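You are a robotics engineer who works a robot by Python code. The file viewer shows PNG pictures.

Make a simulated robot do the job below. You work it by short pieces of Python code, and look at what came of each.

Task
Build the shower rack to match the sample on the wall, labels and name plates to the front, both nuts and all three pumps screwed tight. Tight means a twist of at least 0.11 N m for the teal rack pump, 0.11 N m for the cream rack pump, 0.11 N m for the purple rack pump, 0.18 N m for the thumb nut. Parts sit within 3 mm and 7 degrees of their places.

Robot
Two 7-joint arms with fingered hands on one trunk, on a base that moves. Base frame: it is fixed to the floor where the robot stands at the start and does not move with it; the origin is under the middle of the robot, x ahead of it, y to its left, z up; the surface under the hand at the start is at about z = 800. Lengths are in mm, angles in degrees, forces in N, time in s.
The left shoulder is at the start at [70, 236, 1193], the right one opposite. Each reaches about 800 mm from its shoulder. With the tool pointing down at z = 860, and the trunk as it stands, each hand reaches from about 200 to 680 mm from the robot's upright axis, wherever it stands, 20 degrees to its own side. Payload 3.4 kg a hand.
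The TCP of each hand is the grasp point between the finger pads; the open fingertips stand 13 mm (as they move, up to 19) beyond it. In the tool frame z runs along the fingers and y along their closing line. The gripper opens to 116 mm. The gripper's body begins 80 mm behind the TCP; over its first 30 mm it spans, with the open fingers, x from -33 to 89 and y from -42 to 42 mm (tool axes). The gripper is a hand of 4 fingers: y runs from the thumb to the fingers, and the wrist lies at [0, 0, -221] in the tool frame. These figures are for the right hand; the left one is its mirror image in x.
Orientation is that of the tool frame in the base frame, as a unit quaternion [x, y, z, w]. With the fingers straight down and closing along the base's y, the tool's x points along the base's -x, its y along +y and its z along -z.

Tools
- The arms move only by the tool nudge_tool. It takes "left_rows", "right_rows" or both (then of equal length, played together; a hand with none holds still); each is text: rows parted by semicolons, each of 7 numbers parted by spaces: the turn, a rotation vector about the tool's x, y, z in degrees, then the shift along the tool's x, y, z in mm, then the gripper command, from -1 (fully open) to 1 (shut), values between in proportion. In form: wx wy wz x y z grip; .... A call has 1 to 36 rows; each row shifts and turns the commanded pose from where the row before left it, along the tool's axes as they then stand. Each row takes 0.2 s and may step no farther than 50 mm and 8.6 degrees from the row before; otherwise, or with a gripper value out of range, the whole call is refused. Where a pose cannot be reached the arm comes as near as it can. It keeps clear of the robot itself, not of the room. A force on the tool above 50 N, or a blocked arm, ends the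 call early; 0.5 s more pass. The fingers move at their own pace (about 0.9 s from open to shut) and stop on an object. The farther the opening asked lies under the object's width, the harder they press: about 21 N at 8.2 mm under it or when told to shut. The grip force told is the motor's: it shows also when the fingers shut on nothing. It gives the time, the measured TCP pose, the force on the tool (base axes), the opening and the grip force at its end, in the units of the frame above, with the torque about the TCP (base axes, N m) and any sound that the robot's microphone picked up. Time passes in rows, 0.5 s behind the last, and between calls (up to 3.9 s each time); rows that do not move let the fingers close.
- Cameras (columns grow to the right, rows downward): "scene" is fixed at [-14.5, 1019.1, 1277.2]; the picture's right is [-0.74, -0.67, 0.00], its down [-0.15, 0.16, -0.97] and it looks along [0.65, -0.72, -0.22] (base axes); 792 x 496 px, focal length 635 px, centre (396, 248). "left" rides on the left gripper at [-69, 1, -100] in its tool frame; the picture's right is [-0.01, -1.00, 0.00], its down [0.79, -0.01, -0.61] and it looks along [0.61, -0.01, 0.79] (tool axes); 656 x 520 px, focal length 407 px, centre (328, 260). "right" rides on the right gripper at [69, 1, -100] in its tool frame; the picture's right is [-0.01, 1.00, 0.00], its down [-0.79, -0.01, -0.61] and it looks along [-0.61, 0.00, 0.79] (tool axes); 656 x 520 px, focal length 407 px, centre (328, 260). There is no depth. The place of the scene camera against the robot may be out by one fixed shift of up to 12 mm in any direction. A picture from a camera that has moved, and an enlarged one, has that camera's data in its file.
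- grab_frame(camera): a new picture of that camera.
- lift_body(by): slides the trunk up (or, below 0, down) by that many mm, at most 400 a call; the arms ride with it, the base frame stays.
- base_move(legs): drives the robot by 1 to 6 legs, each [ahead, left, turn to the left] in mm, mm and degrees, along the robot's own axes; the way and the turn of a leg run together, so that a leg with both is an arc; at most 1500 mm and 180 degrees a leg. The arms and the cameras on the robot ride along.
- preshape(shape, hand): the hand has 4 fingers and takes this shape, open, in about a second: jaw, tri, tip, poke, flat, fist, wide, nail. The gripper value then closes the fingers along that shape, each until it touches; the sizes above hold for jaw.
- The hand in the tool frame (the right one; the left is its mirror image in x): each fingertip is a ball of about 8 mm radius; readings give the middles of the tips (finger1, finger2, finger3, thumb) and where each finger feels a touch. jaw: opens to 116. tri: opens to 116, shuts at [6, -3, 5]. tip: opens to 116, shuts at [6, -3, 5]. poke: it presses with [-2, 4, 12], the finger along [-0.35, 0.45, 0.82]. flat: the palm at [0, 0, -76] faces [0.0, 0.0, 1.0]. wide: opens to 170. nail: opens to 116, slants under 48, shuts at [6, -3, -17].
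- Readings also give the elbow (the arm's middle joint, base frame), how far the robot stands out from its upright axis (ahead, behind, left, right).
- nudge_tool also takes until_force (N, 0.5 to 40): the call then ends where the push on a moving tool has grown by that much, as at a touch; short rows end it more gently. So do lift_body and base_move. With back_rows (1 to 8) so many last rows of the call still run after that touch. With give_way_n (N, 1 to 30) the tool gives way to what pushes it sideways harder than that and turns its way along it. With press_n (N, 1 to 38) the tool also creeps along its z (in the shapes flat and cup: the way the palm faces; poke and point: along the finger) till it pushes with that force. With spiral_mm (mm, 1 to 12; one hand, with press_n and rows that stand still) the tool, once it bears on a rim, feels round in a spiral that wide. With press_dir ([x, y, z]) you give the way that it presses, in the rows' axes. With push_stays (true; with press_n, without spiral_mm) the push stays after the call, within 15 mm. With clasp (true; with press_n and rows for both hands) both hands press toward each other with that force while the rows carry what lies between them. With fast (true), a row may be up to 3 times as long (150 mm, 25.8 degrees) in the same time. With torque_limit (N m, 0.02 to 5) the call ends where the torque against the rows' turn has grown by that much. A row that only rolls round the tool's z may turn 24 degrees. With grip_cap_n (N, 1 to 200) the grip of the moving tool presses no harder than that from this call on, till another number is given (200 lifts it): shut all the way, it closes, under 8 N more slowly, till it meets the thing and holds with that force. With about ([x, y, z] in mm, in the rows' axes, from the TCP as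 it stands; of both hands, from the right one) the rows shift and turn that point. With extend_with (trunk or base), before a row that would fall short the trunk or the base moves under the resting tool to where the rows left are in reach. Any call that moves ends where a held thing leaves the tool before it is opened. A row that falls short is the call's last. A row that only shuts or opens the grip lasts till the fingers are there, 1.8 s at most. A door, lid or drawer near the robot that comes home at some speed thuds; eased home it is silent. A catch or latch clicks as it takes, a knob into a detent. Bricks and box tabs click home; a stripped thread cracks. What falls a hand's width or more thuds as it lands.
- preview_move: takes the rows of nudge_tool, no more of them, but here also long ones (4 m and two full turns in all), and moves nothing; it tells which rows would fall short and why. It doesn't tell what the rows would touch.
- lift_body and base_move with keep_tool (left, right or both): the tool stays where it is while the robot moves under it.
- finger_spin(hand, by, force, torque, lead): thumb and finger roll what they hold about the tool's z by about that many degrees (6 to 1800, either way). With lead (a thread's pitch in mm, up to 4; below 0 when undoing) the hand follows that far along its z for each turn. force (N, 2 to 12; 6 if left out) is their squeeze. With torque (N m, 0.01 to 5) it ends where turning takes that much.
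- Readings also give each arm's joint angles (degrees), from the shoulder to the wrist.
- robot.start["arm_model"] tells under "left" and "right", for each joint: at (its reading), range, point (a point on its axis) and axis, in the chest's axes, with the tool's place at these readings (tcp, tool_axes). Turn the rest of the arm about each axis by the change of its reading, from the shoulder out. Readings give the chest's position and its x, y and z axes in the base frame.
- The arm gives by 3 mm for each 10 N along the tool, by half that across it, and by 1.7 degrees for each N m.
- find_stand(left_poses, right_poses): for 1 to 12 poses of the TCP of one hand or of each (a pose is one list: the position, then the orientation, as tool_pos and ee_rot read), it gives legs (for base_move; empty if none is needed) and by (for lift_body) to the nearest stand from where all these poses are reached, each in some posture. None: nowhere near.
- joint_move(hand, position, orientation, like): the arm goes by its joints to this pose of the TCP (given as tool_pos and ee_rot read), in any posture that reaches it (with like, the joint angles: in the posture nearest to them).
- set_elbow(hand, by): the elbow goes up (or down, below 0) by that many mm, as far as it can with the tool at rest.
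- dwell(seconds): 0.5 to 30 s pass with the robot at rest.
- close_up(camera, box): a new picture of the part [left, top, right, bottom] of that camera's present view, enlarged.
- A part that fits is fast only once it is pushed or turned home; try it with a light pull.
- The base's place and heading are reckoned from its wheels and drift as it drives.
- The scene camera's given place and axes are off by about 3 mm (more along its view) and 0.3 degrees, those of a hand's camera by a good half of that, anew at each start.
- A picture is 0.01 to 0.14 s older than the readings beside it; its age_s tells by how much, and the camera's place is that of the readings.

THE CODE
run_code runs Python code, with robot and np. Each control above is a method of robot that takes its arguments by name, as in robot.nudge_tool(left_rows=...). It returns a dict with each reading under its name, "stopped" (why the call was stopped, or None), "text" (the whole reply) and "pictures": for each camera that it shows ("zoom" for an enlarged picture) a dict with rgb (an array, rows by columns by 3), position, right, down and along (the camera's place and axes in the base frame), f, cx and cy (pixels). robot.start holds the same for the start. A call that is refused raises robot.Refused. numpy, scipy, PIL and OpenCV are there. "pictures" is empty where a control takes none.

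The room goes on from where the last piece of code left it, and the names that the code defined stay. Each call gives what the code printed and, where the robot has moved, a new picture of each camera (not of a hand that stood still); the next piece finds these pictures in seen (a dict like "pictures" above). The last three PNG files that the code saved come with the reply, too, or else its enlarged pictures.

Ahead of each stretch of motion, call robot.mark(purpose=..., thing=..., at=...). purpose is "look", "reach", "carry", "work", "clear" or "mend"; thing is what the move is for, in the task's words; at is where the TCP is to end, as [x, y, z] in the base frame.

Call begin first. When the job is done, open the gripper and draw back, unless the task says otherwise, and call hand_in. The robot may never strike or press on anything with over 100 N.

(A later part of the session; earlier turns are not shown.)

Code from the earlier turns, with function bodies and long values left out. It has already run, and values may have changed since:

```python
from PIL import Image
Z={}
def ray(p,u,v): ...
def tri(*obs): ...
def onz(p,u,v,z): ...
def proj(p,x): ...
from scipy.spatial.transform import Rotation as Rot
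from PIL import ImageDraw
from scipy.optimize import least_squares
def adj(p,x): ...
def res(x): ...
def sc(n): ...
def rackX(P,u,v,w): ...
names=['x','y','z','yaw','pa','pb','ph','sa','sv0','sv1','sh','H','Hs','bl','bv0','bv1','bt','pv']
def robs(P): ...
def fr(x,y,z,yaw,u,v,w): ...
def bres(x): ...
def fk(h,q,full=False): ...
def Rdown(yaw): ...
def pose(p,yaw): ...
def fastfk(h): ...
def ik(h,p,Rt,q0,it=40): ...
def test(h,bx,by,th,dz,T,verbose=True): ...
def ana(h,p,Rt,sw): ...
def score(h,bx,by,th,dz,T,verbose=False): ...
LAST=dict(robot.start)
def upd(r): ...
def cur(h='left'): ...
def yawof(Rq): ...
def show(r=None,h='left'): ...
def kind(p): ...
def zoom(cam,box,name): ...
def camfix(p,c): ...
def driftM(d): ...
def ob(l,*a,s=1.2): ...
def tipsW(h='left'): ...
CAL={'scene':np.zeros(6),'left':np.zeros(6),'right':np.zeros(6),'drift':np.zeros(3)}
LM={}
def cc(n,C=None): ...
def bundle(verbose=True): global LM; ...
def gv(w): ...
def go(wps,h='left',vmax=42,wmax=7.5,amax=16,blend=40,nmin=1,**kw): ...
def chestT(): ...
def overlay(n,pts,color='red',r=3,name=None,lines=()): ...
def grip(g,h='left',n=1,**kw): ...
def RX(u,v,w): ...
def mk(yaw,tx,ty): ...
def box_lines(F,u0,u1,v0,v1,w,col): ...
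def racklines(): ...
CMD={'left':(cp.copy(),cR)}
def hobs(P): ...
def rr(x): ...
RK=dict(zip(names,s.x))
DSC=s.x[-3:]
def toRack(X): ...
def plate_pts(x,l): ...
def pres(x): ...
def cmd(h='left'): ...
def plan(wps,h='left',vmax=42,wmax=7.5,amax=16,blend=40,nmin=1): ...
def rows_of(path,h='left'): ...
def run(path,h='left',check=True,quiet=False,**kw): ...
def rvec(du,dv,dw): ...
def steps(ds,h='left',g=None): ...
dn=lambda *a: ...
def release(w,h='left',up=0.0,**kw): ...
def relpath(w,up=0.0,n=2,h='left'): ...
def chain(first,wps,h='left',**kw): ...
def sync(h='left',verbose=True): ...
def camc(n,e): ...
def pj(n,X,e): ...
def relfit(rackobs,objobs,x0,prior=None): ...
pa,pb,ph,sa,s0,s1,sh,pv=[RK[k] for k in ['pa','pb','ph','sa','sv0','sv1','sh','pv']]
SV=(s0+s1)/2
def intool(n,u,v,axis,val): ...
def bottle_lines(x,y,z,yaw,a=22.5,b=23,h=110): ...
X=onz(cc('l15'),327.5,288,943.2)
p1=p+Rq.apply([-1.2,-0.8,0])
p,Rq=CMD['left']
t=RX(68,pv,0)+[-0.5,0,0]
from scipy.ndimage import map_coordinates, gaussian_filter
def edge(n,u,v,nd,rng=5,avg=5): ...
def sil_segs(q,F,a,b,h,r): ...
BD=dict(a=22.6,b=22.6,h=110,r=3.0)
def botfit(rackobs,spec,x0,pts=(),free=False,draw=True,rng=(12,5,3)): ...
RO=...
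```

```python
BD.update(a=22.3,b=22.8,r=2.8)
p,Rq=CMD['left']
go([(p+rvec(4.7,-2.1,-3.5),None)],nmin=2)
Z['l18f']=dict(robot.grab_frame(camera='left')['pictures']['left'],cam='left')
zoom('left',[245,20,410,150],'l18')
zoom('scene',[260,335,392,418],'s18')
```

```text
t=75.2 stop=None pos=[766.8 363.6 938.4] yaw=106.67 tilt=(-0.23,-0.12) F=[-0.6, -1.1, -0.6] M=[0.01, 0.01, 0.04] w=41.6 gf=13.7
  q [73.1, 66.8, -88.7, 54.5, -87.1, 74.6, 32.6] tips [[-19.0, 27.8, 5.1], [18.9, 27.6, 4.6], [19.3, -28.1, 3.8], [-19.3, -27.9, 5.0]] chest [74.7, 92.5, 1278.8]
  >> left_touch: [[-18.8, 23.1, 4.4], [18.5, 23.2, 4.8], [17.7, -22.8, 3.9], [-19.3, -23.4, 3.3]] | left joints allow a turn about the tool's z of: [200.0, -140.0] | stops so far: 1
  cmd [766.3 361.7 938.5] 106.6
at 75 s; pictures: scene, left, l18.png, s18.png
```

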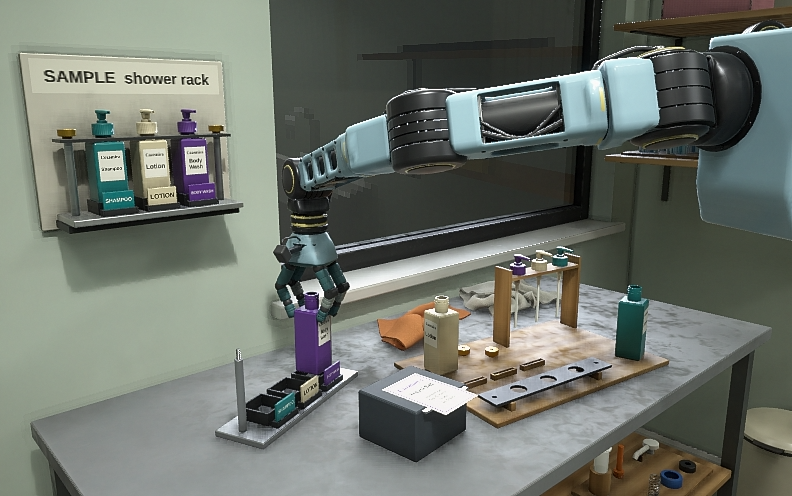

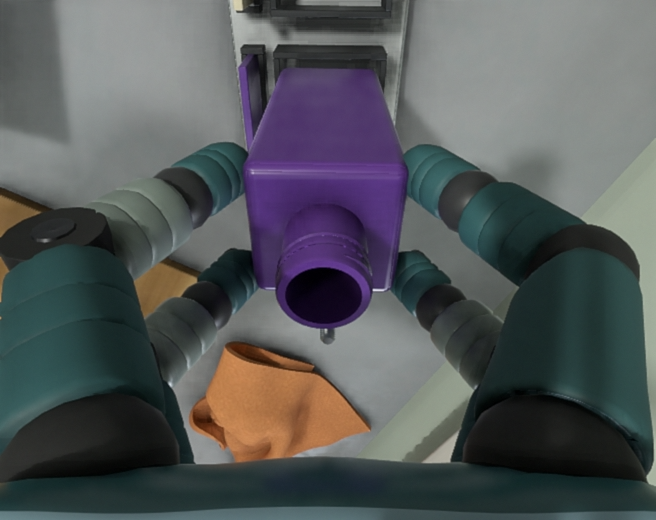

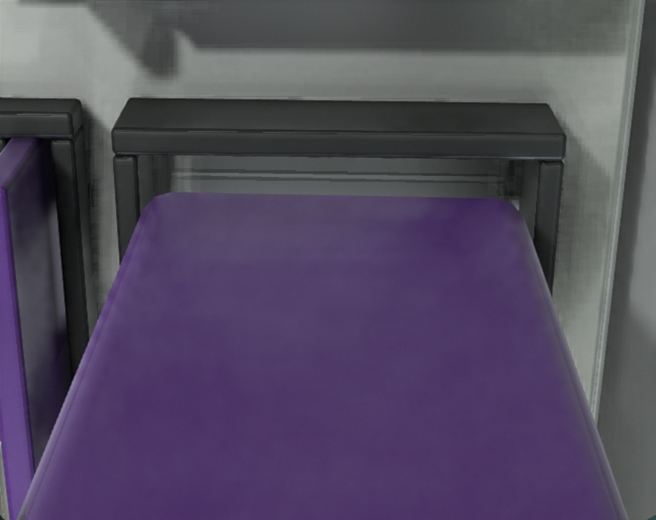

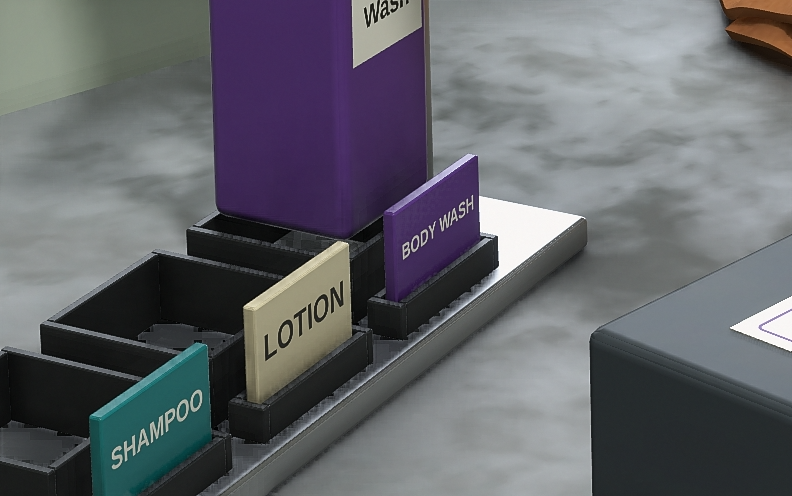

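```python
RO=[('l18',(68-pa,pv-pb,ph),(111,129),1.5),('l18',(68-pa,pv+pb,ph),(566,135),1.5),('l18',(68-pa,pv-pb,0),(129,97),1.5),('l18',(68-pa,pv+pb,0),(549,103),1.5)]
def bspec(l,s,lf): return [(l,'bL',[.1,.3,.5,.7,.9]),(l,'LF',[.05,.2,.4,.6]),(l,'LB',[.1,.2,.4,.6]),(s,'LB',[.05,.2,.4]),(s,'RF',[.15,.25,.35]),(s,'bL',[.2,.5,.8]),(s,'bF',[.15,.3]),(lf,'tR',[.1,.9]),(lf,'tF',[.6,.8]),(lf,'tB',[.6,.8])]
x=botfit(RO,bspec('l18','s18','l18f'),[68,-0.5,22.4,0,0.4,0.2],pts=[('l18f',(0,0,134.2),(323,294),1)],rng=(8,4,3))
q=camc('l18',x[6:12])
for uv in [(137,156),(540,160),(113,156),(563,160)]: print(toRack(onz(q,*uv,RK['z']+ph)))
```

```text
obj [69.85, -0.61, 22.59, -0.15, 0.4, -0.42] sd [0.12, 0.18, 0.26, 0.31, 0.2, 0.22] cam [0.13, 0.83, 0.44, -0.11, 0.09, 0.03] dims [22.3, 22.8, 2.8]
res [-1.1  0.3  2.5  0.4 -1.8 -0.   1.3 -0.1  3.4 -0.5  0.1  0.  -0.2  0.4  0.2  0.3  0.3 -0.  -0.1  1.5 -2.9  0.4 -1.5 -0.4  0.3  1.2 -0.4 -0.5 -0.4 -0.1 -1.9
  2.1  0.4  0.5  0.7 -0.5 -0.2  0.2 -0.3 -0.3]
[ 44.6 -24.2  20.2]
[44.4 23.6 20.2]
[ 44.6 -27.   20.2]
[44.4 26.3 20.2]
at 75 s; pictures: f_l18.png, f_l18f.png, f_s18.png
```

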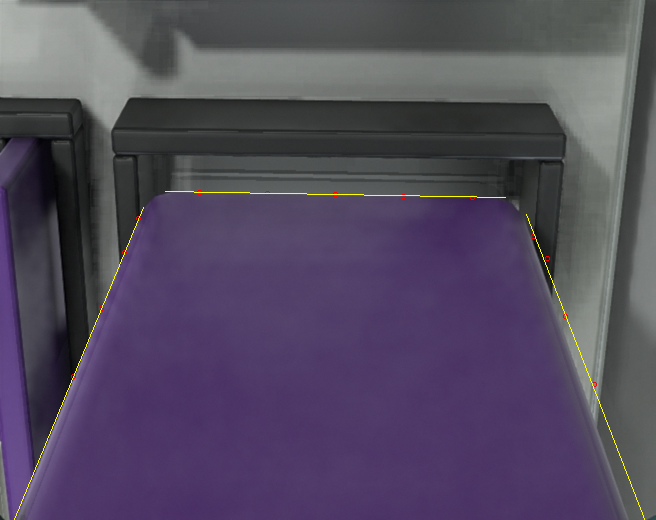

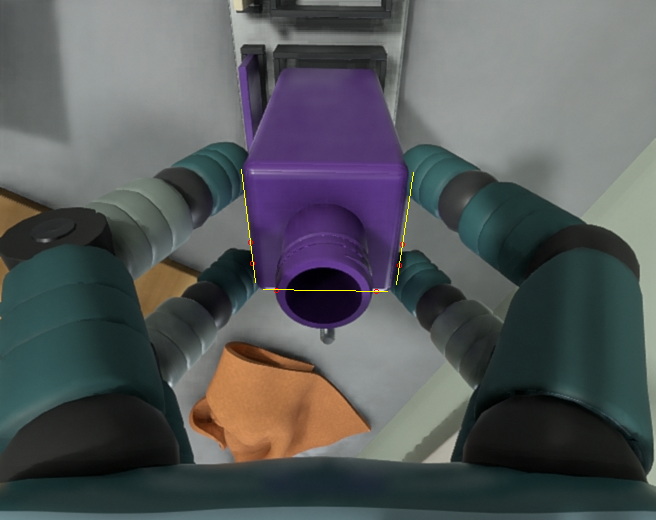

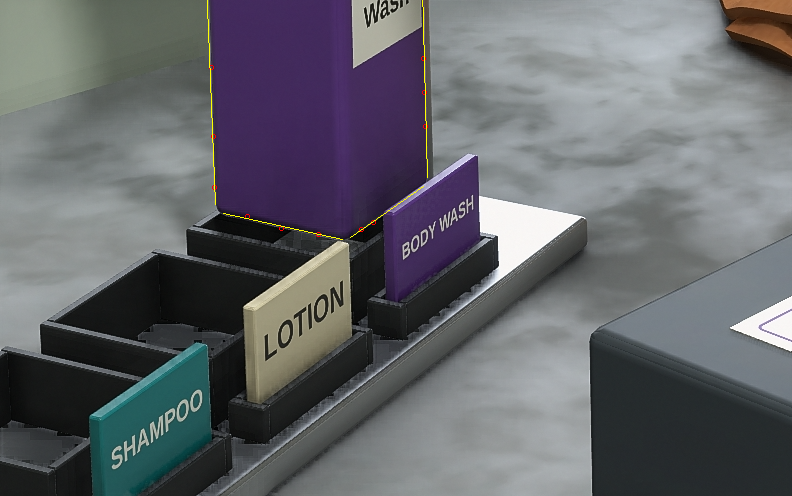

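```python
p,Rq=CMD['left'];p1=p+rvec(-1.5,0.8,-0.7)
path=[(p1,Rq,1.0)]+[(p1-[0,0,d],Rq,1.0) for d in np.cumsum([1,1.5,1.5,2,3,3,3,3,2,1.2,1,0.8,0.8])]
r=run(path,until_force=4)
zoom('left',[245,20,410,150],'l19')
zoom('scene',[260,335,392,418],'s19')
```

```text
t=78.8 stop=stopped in row 14 (left hand): the force on the tool changed by as much as was asked; the commanded pose now lies on the row's line, as far along as the tool got pos=[767.  364.3 915.7] yaw=106.67 tilt=(-0.16,-0.02) F=[0.1, 0.3, 0.7] M=[0.0, 0.01, -0.03] w=41.6 gf=13.6
  q [70.4, 64.7, -88.7, 51.2, -86.0, 71.9, 31.0] tips [[-18.5, 28.2, 3.7], [18.9, 27.8, 4.0], [19.3, -28.1, 3.8], [-19.3, -27.9, 5.0]] chest [74.6, 92.5, 1278.7]
  >> left_touch: [[-18.3, 21.8, 4.2], [18.0, 22.5, 3.8], [18.4, -23.1, 4.4], [-19.8, -23.8, 4.0]] | left joints allow a turn about the tool's z of: [200.0, -140.0] | stops so far: 1 | stopped in row 14 (left hand): the force on the tool changed by as much as was asked; the commanded pose now lies on the row's line, as far along as the tool got
  cmd [767.  364.3 915.7] 106.67
at 79 s; pictures: scene, left, l19.png, s19.png
```

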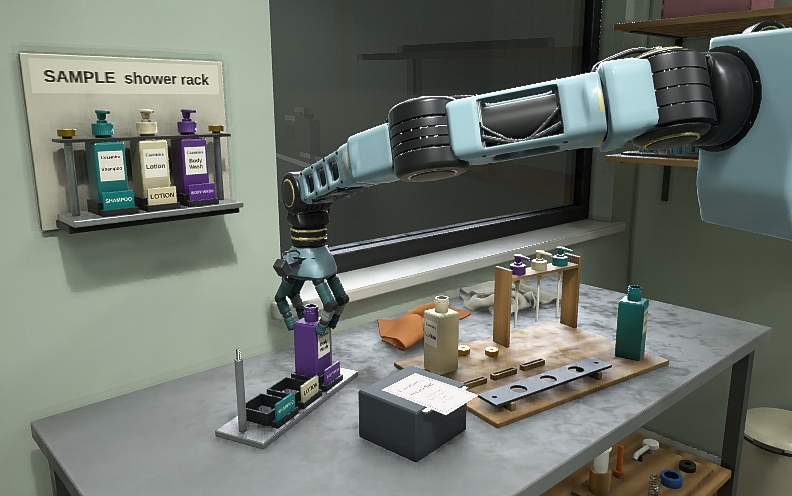

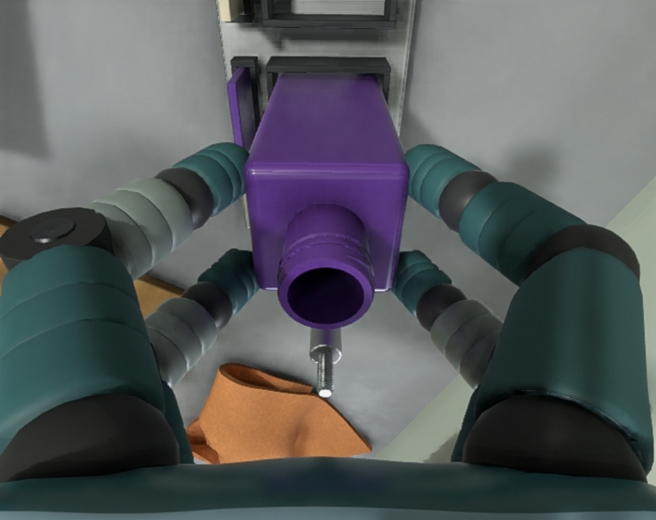

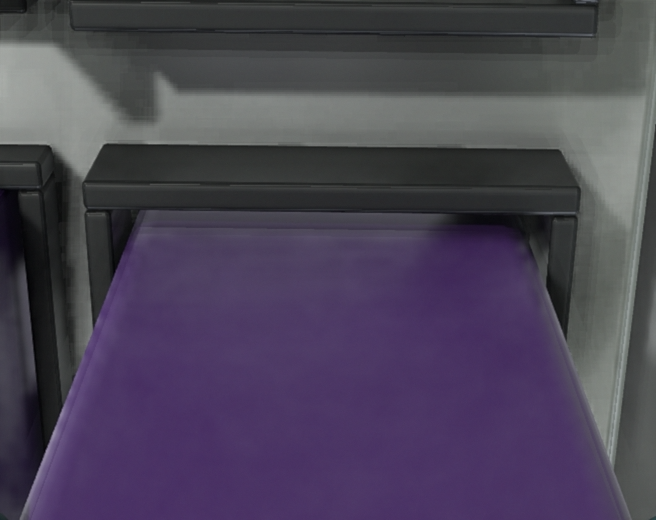

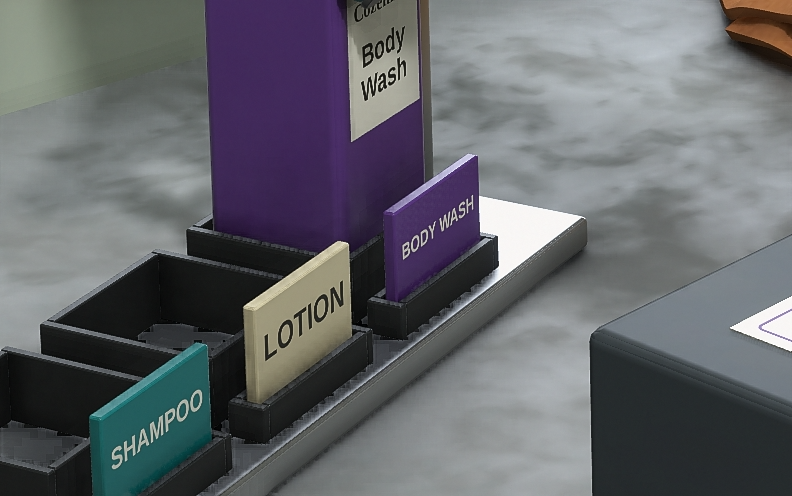

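```python
POCK_P=cur()[0].copy()
CMD['left']=sync();POCK_Pc=CMD['left'][0].copy()
p=CMD['left'][0]
robot.mark(purpose='clear',thing='purple bottle',at=[p[0],p[1],975])
run(relpath(58),check=False,quiet=True)
robot.mark(purpose='reach',thing='cream bottle',at=[635,179.7,914])
go([([p[0],p[1],985],None),([635,179.7,985],-13.1),([635,179.7,940],None)],blend=25)
Z['l20f']=dict(robot.grab_frame(camera='left')['pictures']['left'],cam='left')
zoom('left',[220,40,440,300],'l20');overlay('l20',[],lines=bottle_lines(634.9,179.7,809,-103.1,22.3,22.8))
```

```text
sync [766.4 363.9 915.8] 106.52 [0.05, -0.07] was [767.  364.3 915.7] 106.67 meas [767.  364.3 915.7] 20
t=85.3 stop=None pos=[635.5 177.1 941.7] yaw=-12.86 tilt=(-0.37,-0.19) F=[0.3, -0.6, -0.4] M=[0.02, 0.01, -0.02] w=57.6 gf=0.0
  q [72.9, 68.8, -89.6, 100.6, -98.9, 75.9, -41.4] tips [[-19.6, 36.9, 4.4], [18.9, 37.1, 4.0], [18.8, -37.8, 3.4], [-18.8, -37.0, 3.3]] chest [75.3, 90.3, 1279.1]
  >> left joints allow a turn about the tool's z of: [130.0, -210.0] | stops so far: 1
  cmd [635.  179.7 940. ] -13.1
at 85 s; pictures: scene, left, l20.png
```

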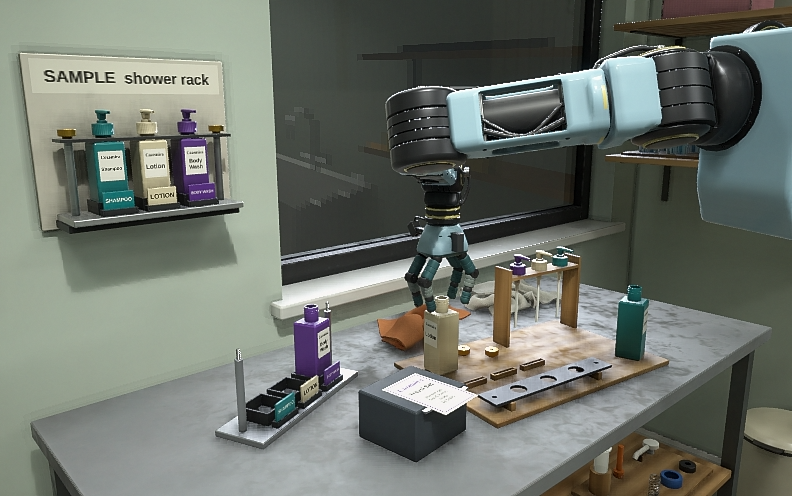

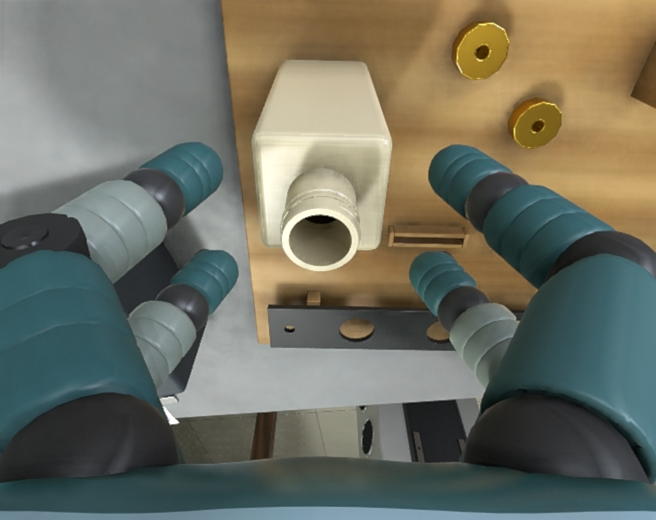

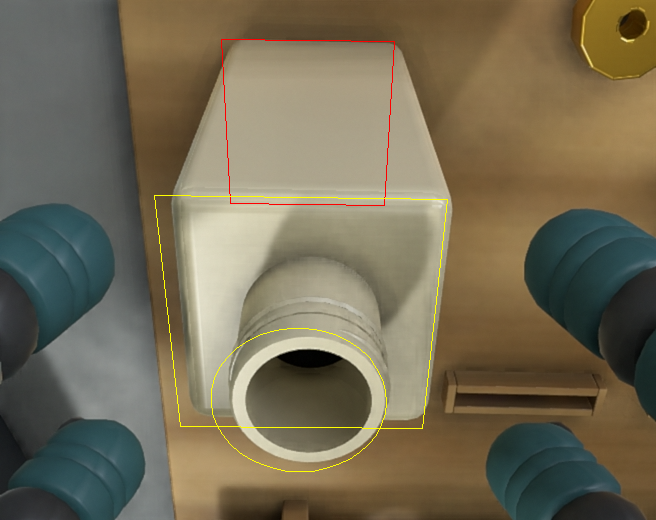

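```python
TC0=dict(position=np.array([-68.5,0.6,-100.3]),right=np.array([-0.009,-1,-0.0004]),down=np.array([0.7948,-0.007,-0.6068]),along=np.array([0.6068,-0.006,0.7948]))
def tc(n):
    p=Z[n];return camfix(dict(TC0,f=p['f'],cx=p['cx'],cy=p['cy']),CAL['left'])
def tool_z(n,u,v,z): return onz(tc(n),u,v,z)
print('held purple neck',tool_z('l18f',323,294,-27.2),'corners',tool_z('l18f',246,168,-1),tool_z('l18f',407,168,-1))
p,Rq=cur();nk=tool_z('l20',308.5,398.5,p[2]-943.2);print('cream neck in tool',nk)
ob('nutA',('l20f',538,126),s=0.7);ob('nutB',('l20f',482.5,52),s=0.7);ob('bh0',('l20f',290,328.5),s=0.7);ob('bh1',('l20f',357,330),s=0.7);ob('neckC',('l20',308.5,398.5),('cream',345,42))
bundle();print([(l,LM[l]) for l in ['nutA','nutB','neckC','neckT','bh0','bh4']])
a_,b_=tool_z('l20',190,200,p[2]-919),tool_z('l20',440,203,p[2]-919);print(np.degrees(np.arctan2(*(b_-a_)[:2]*[1,-1])))
```

```text
held purple neck [ -1.4  -0.1 -27.2] corners [-22.3  20.6  -1. ] [-22.8 -22.   -1. ]
cream neck in tool [ 0.   1.  -1.5]
{'scene': [4.71, 4.51, -7.9, 0.07, -0.09, 0.21], 'left': [0.95, 1.06, -0.84, -0.06, 0.03, 0.01], 'right': [0.06, 0.36, 1.39, 0.04, -0.11, 0.02], 'drift': [-1.15, 0.07, 0.07]}
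rms 0.4560744423402484 []
kn [ 0.   0.4  0.9 -0.7  0.6 -0.3 -1.  -0.8 -0.1  0.6 -1.9  0.5 -0.6  0.9  0.4  0.4  0.   0.2 -0.5 -0.5  0.5  0.  -0.7 -0.4]
[('nutA', array([601. ,  66.3, 822.4])), ('nutB', array([645.3,  96.4, 822.3])), ('neckC', array([634.8, 179. , 943. ])), ('neckT', array([ 407.9, -108.1,  943.4])), ('bh0', array([480. , 240.4, 826.9])), ('bh4', array([421.2,   8.2, 827.5]))]
0.19754680322758902
at 85 s; pictures: none, as the robot has not moved
```

```python
def refit_rack():
    global RK,DSC,pa,pb,ph,sa,s0,s1,sh,pv,SV
    s=least_squares(rr,[RK[k] for k in names]+[0,0,0]);RK=dict(zip(names,s.x));DSC=s.x[-3:];print({k:round(float(v),2) for k,v in RK.items()},DSC)
    pa,pb,ph,sa,s0,s1,sh,pv=[RK[k] for k in ['pa','pb','ph','sa','sv0','sv1','sh','pv']];SV=(s0+s1)/2
refit_rack()
p,Rq=CMD['left'];p1=p+Rq.apply([0,0.8,26])
path=plan([(p1,None,gv(54))]);path.append((p1,Rq,1.0))
run(path,grip_cap_n=14)
if len(LAST.get('left_touch',[]))==4:
    t=RX(0,pv,0)+[-1.2,-0.7,0];p=p1
    robot.mark(purpose='carry',thing='cream bottle',at=[t[0],t[1],914])
    go([(p+[0,0,30],None),(p+[0,5,152],0),([t[0]-5,t[1]+5,1066],106.6),([t[0],t[1],1000],None),([t[0],t[1],939.5],None)],blend=35,vmax=38)
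    Z['l21f']=dict(robot.grab_frame(camera='left')['pictures']['left'],cam='left')
    zoom('left',[245,20,410,150],'l21')
    zoom('scene',[245,345,377,428],'s21')
```

```text
{'x': 748.2, 'y': 431.48, 'z': 810.01, 'yaw': 16.56, 'pa': 26.26, 'pb': 27.01, 'ph': 20.21, 'sa': 26.19, 'sv0': -33.18, 'sv1': -44.37, 'sh': 10.07, 'H': 111.18, 'Hs': 127.28, 'bl': 137.5, 'bv0': 37.17, 'bv1': -49.63, 'bt': 8.68, 'pv': -0.29} [-1.3 -0.3 -0.7]
t=87.1 stop=None pos=[634.4 178.3 916.4] yaw=-12.86 tilt=(-0.25,-0.20) F=[-0.5, 0.6, -0.3] M=[0.0, 0.0, 0.02] w=42.8 gf=13.8
  q [70.2, 67.5, -90.6, 98.5, -100.4, 72.5, -41.7] tips [[-19.0, 28.7, 4.7], [19.2, 29.3, 4.1], [18.2, -27.9, 3.4], [-18.7, -28.0, 3.9]] chest [75.4, 90.3, 1279.1]
  >> left_touch: [[-18.7, 23.2, 3.9], [19.5, 23.0, 4.3], [19.8, -23.3, 3.9], [-17.9, -23.3, 4.2]] | left joints allow a turn about the tool's z of: [130.0, -210.0] | stops so far: 1
  cmd [635.2 180.5 914. ] -13.1
t=93.2 stop=None pos=[746.5 431.1 940.6] yaw=106.83 tilt=(-0.14,-0.18) F=[0.0, 0.4, -1.1] M=[0.01, -0.04, 0.0] w=42.2 gf=13.6
  q [71.5, 74.9, -89.1, 55.8, -84.1, 73.2, 25.5] tips [[-19.0, 28.7, 4.7], [19.1, 28.5, 3.5], [18.2, -27.9, 3.4], [-18.7, -28.0, 3.9]] chest [74.8, 92.7, 1278.5]
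  >> left_touch: [[-19.5, 23.1, 3.8], [18.8, 22.7, 4.0], [19.1, -22.9, 4.5], [-17.7, -22.5, 3.9]] | left joints allow a turn about the tool's z of: [190.0, -140.0] | stops so far: 1
  cmd [746.7 430.7 939.5] 106.6
at 93 s; pictures: scene, left, l21.png, s21.png
```

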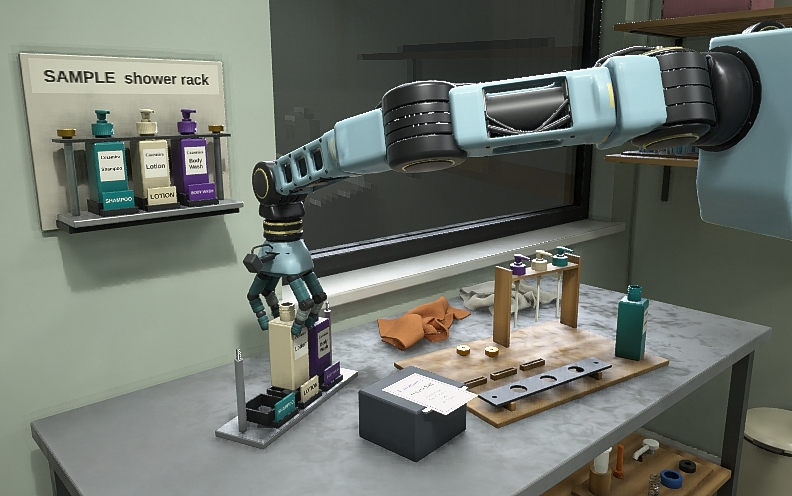

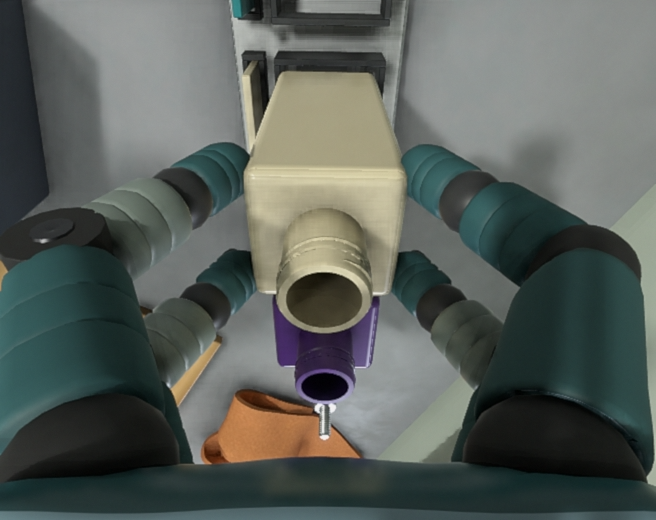

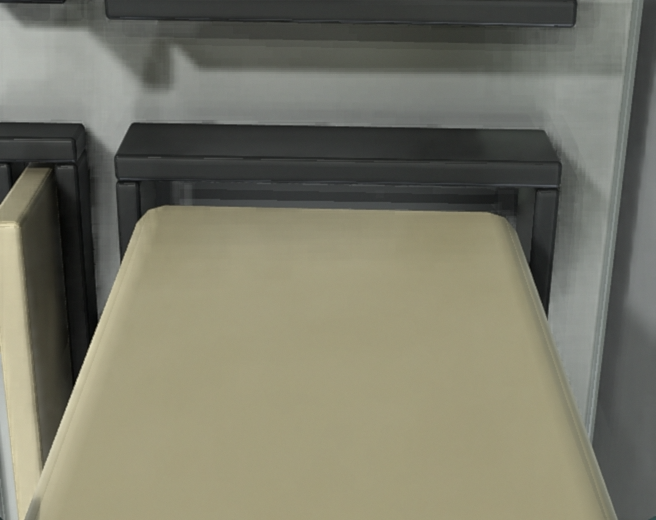

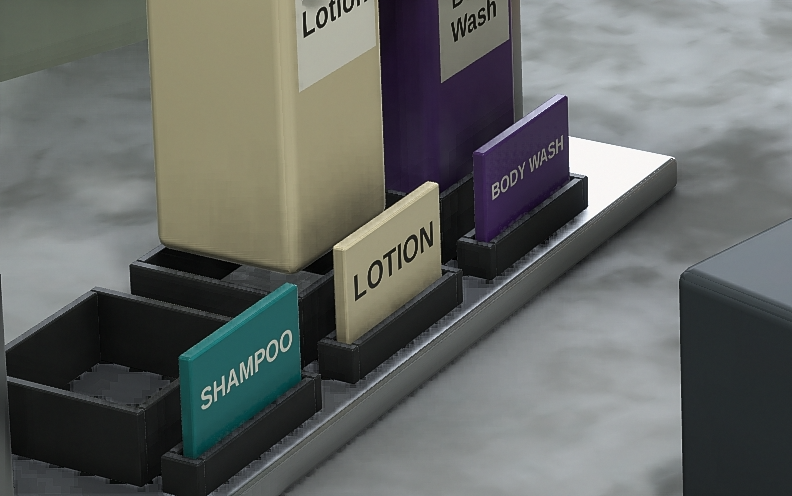

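```python
RO=[('l21',(-pa,pv-pb,ph),(114,156),1.5),('l21',(-pa,pv+pb,ph),(561,163),1.5),('l21',(-pa,pv-pb,0),(132,123),1.5),('l21',(-pa,pv+pb,0),(543,130),1.5)]
x=botfit(RO,[('l21','bL',[.1,.3,.5,.7,.9]),('l21','LF',[.03,.12,.2,.3]),('l21','LB',[.03,.12,.2,.62]),('s21','LB',[.05,.2,.4]),('s21','RF',[.15,.25,.35]),('s21','bL',[.2,.5,.8]),('s21','bF',[.15,.3]),('l21f','tR',[.1,.9])],[0.2,-1.5,24.6,0,0.2,0],pts=[('l21f',(0,0,134.2),(324,299),1)],rng=(6,4,3))
```

```text
obj [0.2, -0.19, 23.89, -0.39, 1.07, 0.07] sd [0.13, 0.18, 0.35, 0.36, 0.21, 0.23] cam [0.05, 0.2, 0.26, 0.16, 0.33, 0.34] dims [22.3, 22.81, 2.8]
res [ 0.8  0.3  3.7 -0.5 -0.5 -0.2  3.3 -1.1  0.2  0.1  0.2  0.4 -0.2  0.1 -0.5 -0.2  1.7  0.7 -1.5 -0.2 -3.  -2.1  0.   1.6  1.1 -0.   1.4  1.1  0.2  2.1 -1.7
  1.7  1.   0.9  0.2 -0.2]
at 93 s; pictures: f_l21.png, f_l21f.png, f_s21.png
```

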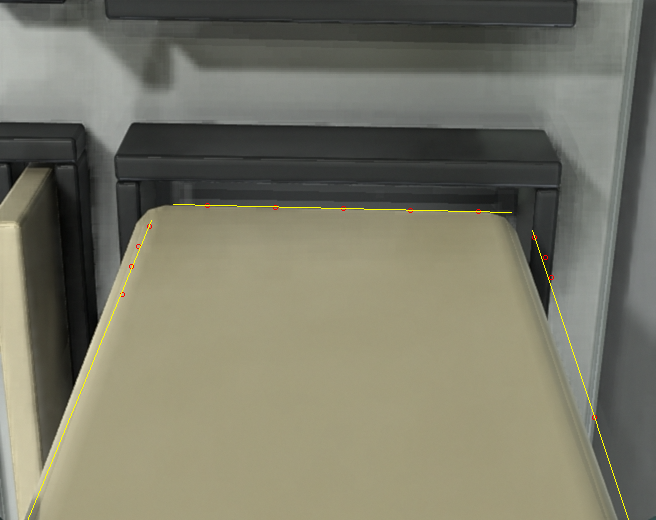

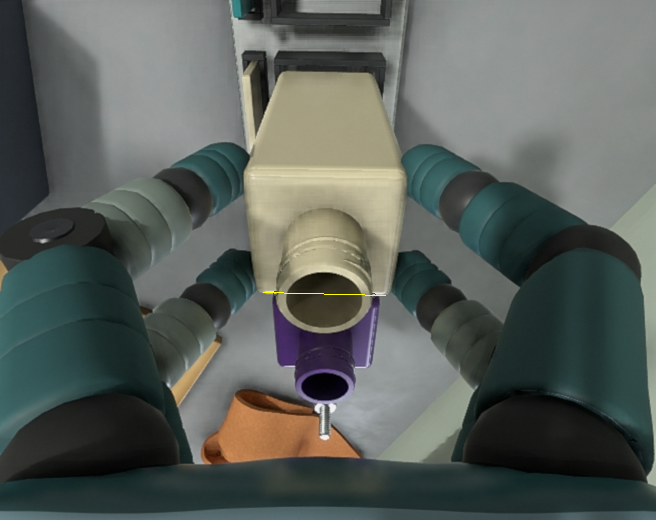

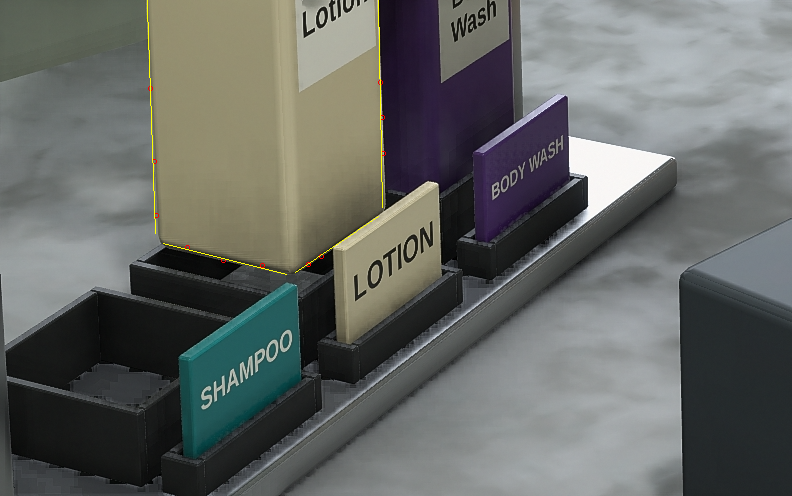

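```python
def botfit2(rackobs,M0,x0,pts=()):
    """M0: (pic, edge, u, v) rough outline points"""
    x=np.array(list(x0)+[0]*6,float)
    def Fof(x,n):
        Rm=Rot.from_euler('zxy',x[3:6],degrees=True);d=DSC if kind(Z[n])=='scene' else 0
        return lambda u,v,w:RX(*(x[:3]+Rm.apply([u,v,w])))+d
    def segs(x,n): 
        q=camc(n,x[6:12]);return {k:(proj(q,A),proj(q,B)) for k,(A,B) in sil_segs(q,Fof(x,n),BD['a'],BD['b'],BD['h'],BD['r']).items()}
    M=[]
    for n,k,u,v in M0:
        A,B=segs(x,n)[k];t=(B-A)/np.linalg.norm(B-A);M.append((n,k,edge(n,u,v,[-t[1],t[0]],rng=3.5)))
    pics={m[0] for m in M}
    def f(x):
        e=x[6:12];r=[(pj(n,RX(*l),e)-uv)/sg for n,l,uv,sg in rackobs];SG={n:segs(x,n) for n in pics}
        r+=[(proj(camc(n,e),Fof(x,n)(*l))-uv)/sg for n,l,uv,sg in pts]
        for n,k,uv in M:
            A,B=SG[n][k];t=(B-A)/np.linalg.norm(B-A);r.append([((uv-A)@[-t[1],t[0]])/1.5])
        r+=[e/[.8,.8,.8,.2,.2,.2],x[4:6]/1,[(x[2]-x0[2])/0.7]]
        return np.concatenate(r)
    s=least_squares(f,x,loss='soft_l1');x=s.x
    print('obj',np.round(x[:6],2).tolist(),'cam',np.round(x[6:12],2).tolist());print('res',s.fun[:-9]);return x
x=botfit2(RO,[('l21','bL',200,206),('l21','bL',450,211),('l21','LF',126,250),('l21','LF',101,312),('l21','LB',526,255),('l21','LB',545,308),('l21','LB',610,498),('s21','LB',152,90),('s21','LB',158,215),('s21','RF',381,82),('s21','RF',384,150),('s21','bL',225,261),('s21','bF',315,260)],[0.2,-1.5,24.6,0,0.2,0],pts=[('l21f',(0,0,134.2),(324,299),1)])
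du,dv=-x[0],pv-x[1];print(du,dv)
if abs(du)<2.5 and abs(dv)<2.5:
    p,Rq=CMD['left'];p1=p+rvec(du*0.8,dv*0.85,-1.5)
    path=[(p1,Rq,1.0)]+[(p1-[0,0,d],Rq,1.0) for d in np.cumsum([1.2,1.5,1.5,2,3,3,3,3,2,1.2,1,0.8,0.8,0.7])]
    r=run(path,until_force=4)
    zoom('left',[245,20,410,150],'l22')
```

```text
obj [-0.05, -1.49, 24.19, -0.13, -0.1, 0.19] cam [1.79, 0.13, -1.24, 0.0, 0.12, 0.01]
res [-0.7  0.4  0.3  0.8 -1.4 -0.2  0.9 -0.1  0.2 -0.3 -0.   0.3  0.  -0.   0.5  0.3 -0.2 -0.6 -0.7 -0.5 -0.3 -1.9 -0. ]
0.04617136301315233 1.2019192119795565
t=96.9 stop=stopped in row 15 (left hand): the force on the tool changed by as much as was asked; the commanded pose now lies on the row's line, as far along as the tool got pos=[747.  431.3 916.7] yaw=106.83 tilt=(0.02,-0.16) F=[-0.3, 0.6, 0.4] M=[0.0, 0.01, 0.01] w=42.2 gf=13.8
  q [68.4, 72.4, -89.4, 52.1, -82.5, 70.3, 23.9] tips [[-19.0, 28.7, 4.7], [19.1, 28.5, 3.5], [18.2, -27.9, 3.4], [-18.7, -28.0, 3.9]] chest [74.6, 92.6, 1278.5]
  >> left_touch: [[-18.3, 23.1, 4.0], [18.4, 22.4, 4.0], [18.9, -22.7, 4.2], [-17.9, -23.1, 4.2]] | left joints allow a turn about the tool's z of: [190.0, -150.0] | stops so far: 1 | stopped in row 15 (left hand): the force on the tool changed by as much as was asked; the commanded pose now lies on the row's line, as far along as the tool got
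  cmd [747.  431.3 916.7] 106.83
at 97 s; pictures: scene, left, l22.png
```

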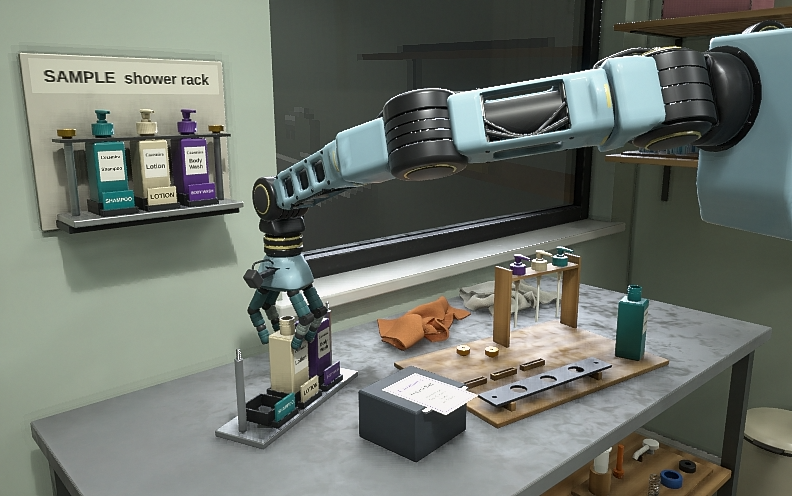

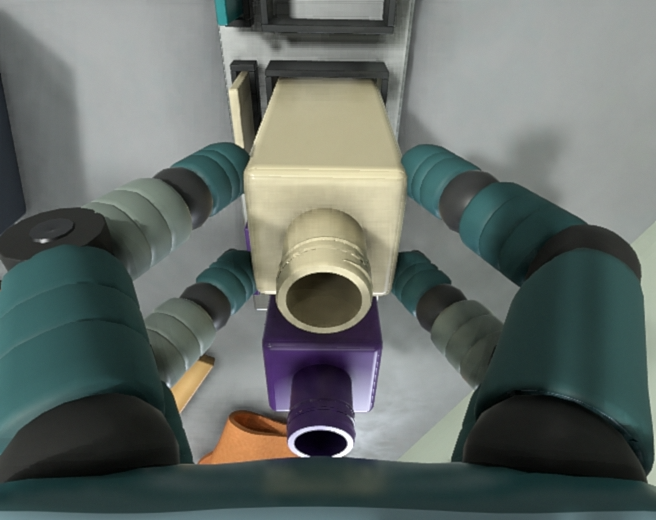

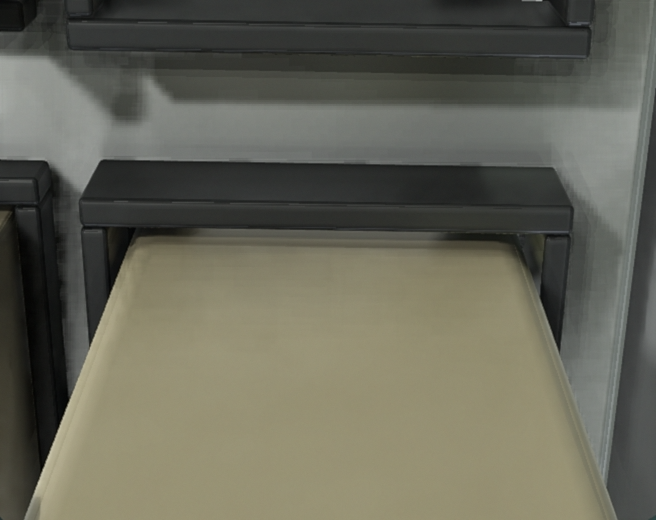

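```python
CMD['left']=sync();POCK_Cc=CMD['left'][0].copy()
p=CMD['left'][0]
robot.mark(purpose='clear',thing='cream bottle',at=[p[0],p[1],975])
run(relpath(58),check=False,quiet=True)
robot.mark(purpose='reach',thing='teal bottle',at=[408,-108,914])
go([([p[0],p[1],990],None),([408,-108,990],99.2),([408,-108,940],None)],blend=30)
Z['l23f']=dict(robot.grab_frame(camera='left')['pictures']['left'],cam='left')
zoom('left',[220,40,440,300],'l23');overlay('l23',[],lines=bottle_lines(408,-108,809,9.2,22.3,22.8))
```

```text
sync [747.4 430.8 915.5] 106.85 [-0.18, -0.06] was [747.  431.3 916.7] 106.83 meas [747.  431.3 916.7] 20
t=103.7 stop=None pos=[ 407.6 -108.3  941.5] yaw=99.24 tilt=(0.07,0.09) F=[0.1, -0.4, 0.3] M=[0.02, -0.01, 0.0] w=57.7 gf=0.1
  q [72.9, 15.5, -92.9, 98.3, -107.6, 85.1, 121.9] tips [[-19.1, 37.1, 5.1], [19.2, 37.6, 4.0], [19.6, -37.3, 3.3], [-19.0, -37.8, 5.5]] chest [73.5, 90.9, 1280.1]
  >> left joints allow a turn about the tool's z of: [290.0, -50.0] | stops so far: 1
  cmd [ 408. -108.  940.] 99.2
at 104 s; pictures: scene, left, l23.png
```

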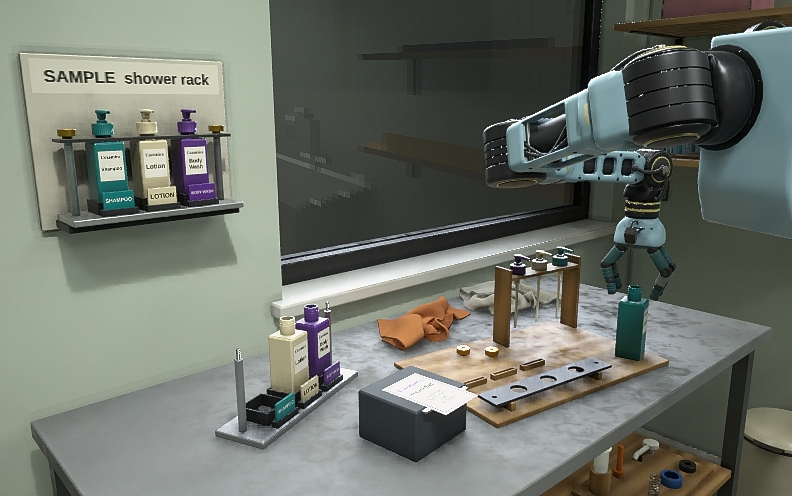

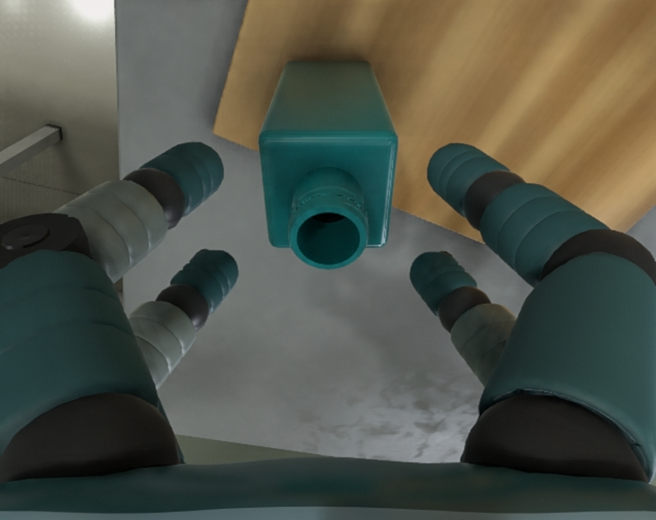

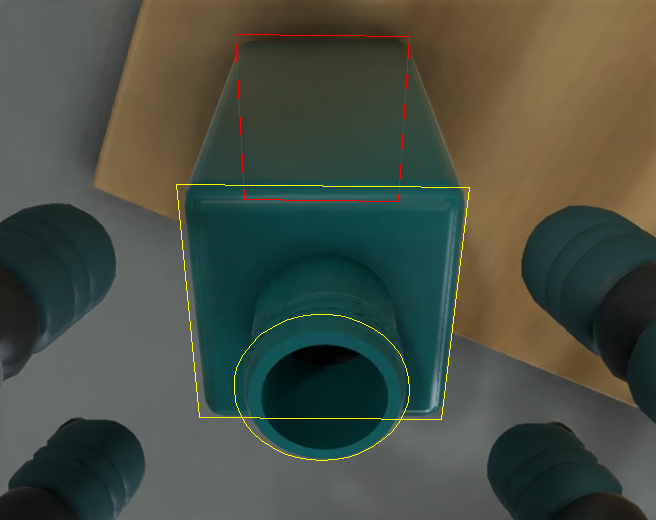

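```python
p,Rq=cur();nk=tool_z('l23',324.5,396,p[2]-943.2);print(nk)
p,Rq=CMD['left'];p1=p+Rq.apply([nk[0]*0.5,nk[1]*0.8,25.5])
path=plan([(p1,None,gv(54))]);path.append((p1,Rq,1.0))
run(path,grip_cap_n=14)
if len(LAST.get('left_touch',[]))==4:
    t=POCK_Cc+rvec(-68,0,0);p=p1
    robot.mark(purpose='carry',thing='teal bottle',at=[t[0],t[1],915])
    go([(p+[0,0,30],None),(p+[15,40,120],None),([t[0]-10,t[1]-5,1066],106.7),([t[0],t[1],1000],None),([t[0],t[1],939.5],None)],blend=40,vmax=42)
    Z['l24f']=dict(robot.grab_frame(camera='left')['pictures']['left'],cam='left')
    zoom('left',[245,20,410,150],'l24')
    zoom('scene',[225,360,357,443],'s24')
```

```text
[ 0.  -1.2 -1.7]
t=105.6 stop=None pos=[ 409.6 -107.8  914.6] yaw=99.24 tilt=(0.07,0.09) F=[0.6, 0.1, 0.3] M=[0.0, 0.0, 0.04] w=41.4 gf=13.7
  q [71.0, 15.0, -94.5, 96.1, -109.5, 82.9, 121.0] tips [[-18.8, 29.2, 3.6], [19.2, 27.8, 3.6], [18.6, -28.4, 3.6], [-18.6, -28.6, 4.5]] chest [74.7, 90.4, 1275.3]
  >> left_touch: [[-19.4, 22.6, 3.4], [18.7, 22.7, 3.8], [19.1, -23.6, 4.7], [-19.9, -23.9, 4.8]] | left joints allow a turn about the tool's z of: [290.0, -80.0] | stops so far: 1
  cmd [ 408.9 -107.9  914.5] 99.2
t=111.8 stop=None pos=[728.5 495.8 940.9] yaw=106.67 tilt=(-0.21,0.30) F=[0.8, -0.7, -0.6] M=[0.01, 0.01, 0.02] w=41.3 gf=14.5
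  q [60.2, 79.7, -76.8, 52.3, -84.2, 74.1, 16.3] tips [[-18.8, 29.2, 3.6], [19.2, 27.8, 3.6], [18.6, -28.4, 3.6], [-18.7, -27.1, 3.9]] chest [74.7, 92.8, 1276.4]
  >> left_touch: [[-19.0, 23.2, 4.1], [19.1, 23.5, 3.9], [17.9, -23.3, 3.6], [-18.8, -23.1, 3.6]] | left joints allow a turn about the tool's z of: [180.0, -150.0] | stops so far: 1
  cmd [728.  496.  939.5] 106.7
at 112 s; pictures: scene, left, l24.png, s24.png
```

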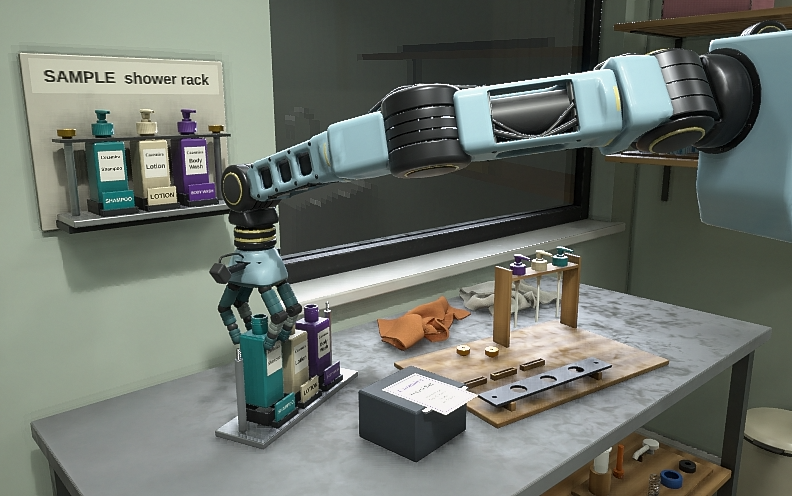

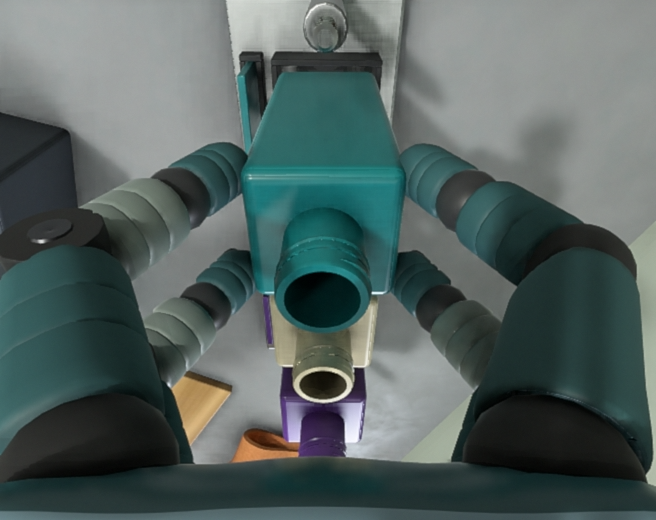

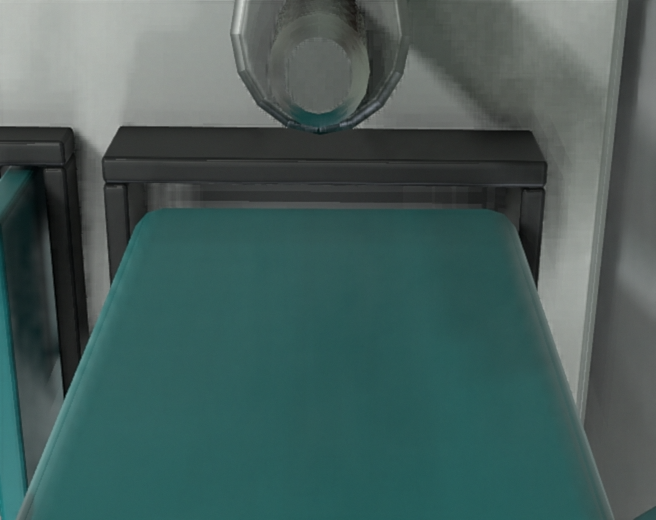

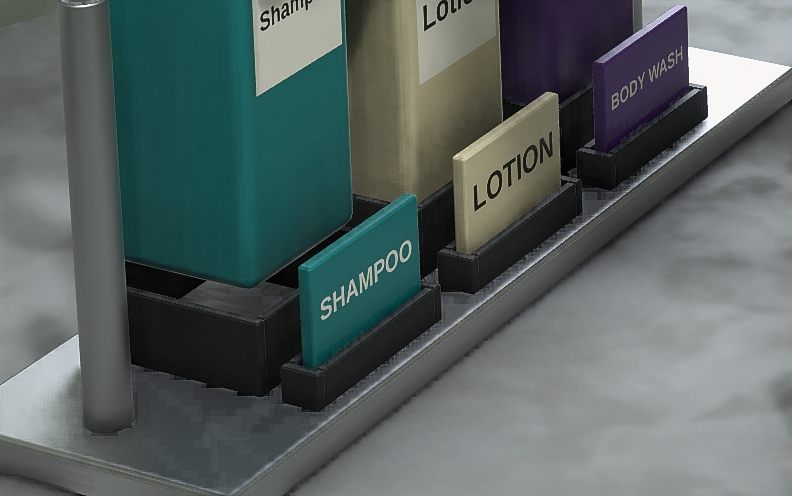

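```python
RO=[('l24',(-68-pa,pv-pb,ph),(102,159),1.5),('l24',(-68-pa,pv+pb,ph),(547,164),1.5),('l24',(-68-pa,pv-pb,0),(120,126),1.5),('l24',(-68-pa,pv+pb,0),(531,130),1.5)]
x=botfit2(RO,[('l24','bL',200,208),('l24','bL',450,209),('l24','LF',125,252),('l24','LF',101,312),('l24','LF',28,495),('l24','LB',526,255),('l24','LB',545,308),('l24','LB',606,498),('s24','RF',348,100),('s24','RF',351,180),('s24','bL',180,272),('s24','bF',300,256)],[-68,0,25,0,0,0],pts=[('l24f',(0,0,134.2),(322.5,299),1)])
du,dv=-68-x[0],pv-x[1];print(du,dv)
if abs(du)<2.5 and abs(dv)<2.5:
    p,Rq=CMD['left'];R2=Rdown(yawof(Rq)-x[3]*0.8);p1=p+rvec(du*0.8,dv*0.85,-1.5)
    path=[(p1,R2,1.0)]+[(p1-[0,0,d],R2,1.0) for d in np.cumsum([1.2,1.5,1.5,2,3,3,3,3,2,1.5,1,0.8,0.8,0.7,0.6])]
    r=run(path,until_force=4)
    zoom('left',[245,20,410,150],'l25')
```

```text
obj [-68.4, 0.15, 25.11, 0.63, 0.35, 0.24] cam [1.09, 0.35, -0.17, -0.17, 0.09, -0.03]
res [-0.8  0.2  0.7  0.1 -1.1  0.   0.4  0.4 -0.1 -0.6 -0.2  0.4 -0.  -0.2  0.4  0.3  0.6 -0.3 -0.9 -0.9 -1.3 -0.2]
0.40481699344562116 -0.43573538779671517
t=115.4 stop=stopped in row 16 (left hand): the force on the tool changed by as much as was asked; the commanded pose now lies on the row's line, as far along as the tool got pos=[727.3 495.2 914.8] yaw=106.26 tilt=(-0.16,-0.02) F=[-0.3, -0.5, 1.5] M=[0.02, -0.05, 0.0] w=40.9 gf=13.9
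  q [57.3, 77.3, -77.3, 49.1, -82.4, 71.1, 14.7] tips [[-18.3, 28.4, 4.3], [19.2, 27.8, 3.6], [18.6, -28.4, 3.6], [-18.9, -27.9, 3.4]] chest [74.6, 92.7, 1276.4]
  >> left_touch: [[-19.2, 23.1, 4.3], [19.0, 23.2, 3.8], [19.0, -23.5, 3.6], [-19.6, -22.3, 4.4]] | left joints allow a turn about the tool's z of: [180.0, -150.0] | stops so far: 1 | stopped in row 16 (left hand): the force on the tool changed by as much as was asked; the commanded pose now lies on the row's line, as far along as the tool got
  cmd [727.3 495.2 914.8] 106.26
at 115 s; pictures: scene, left, l25.png
```

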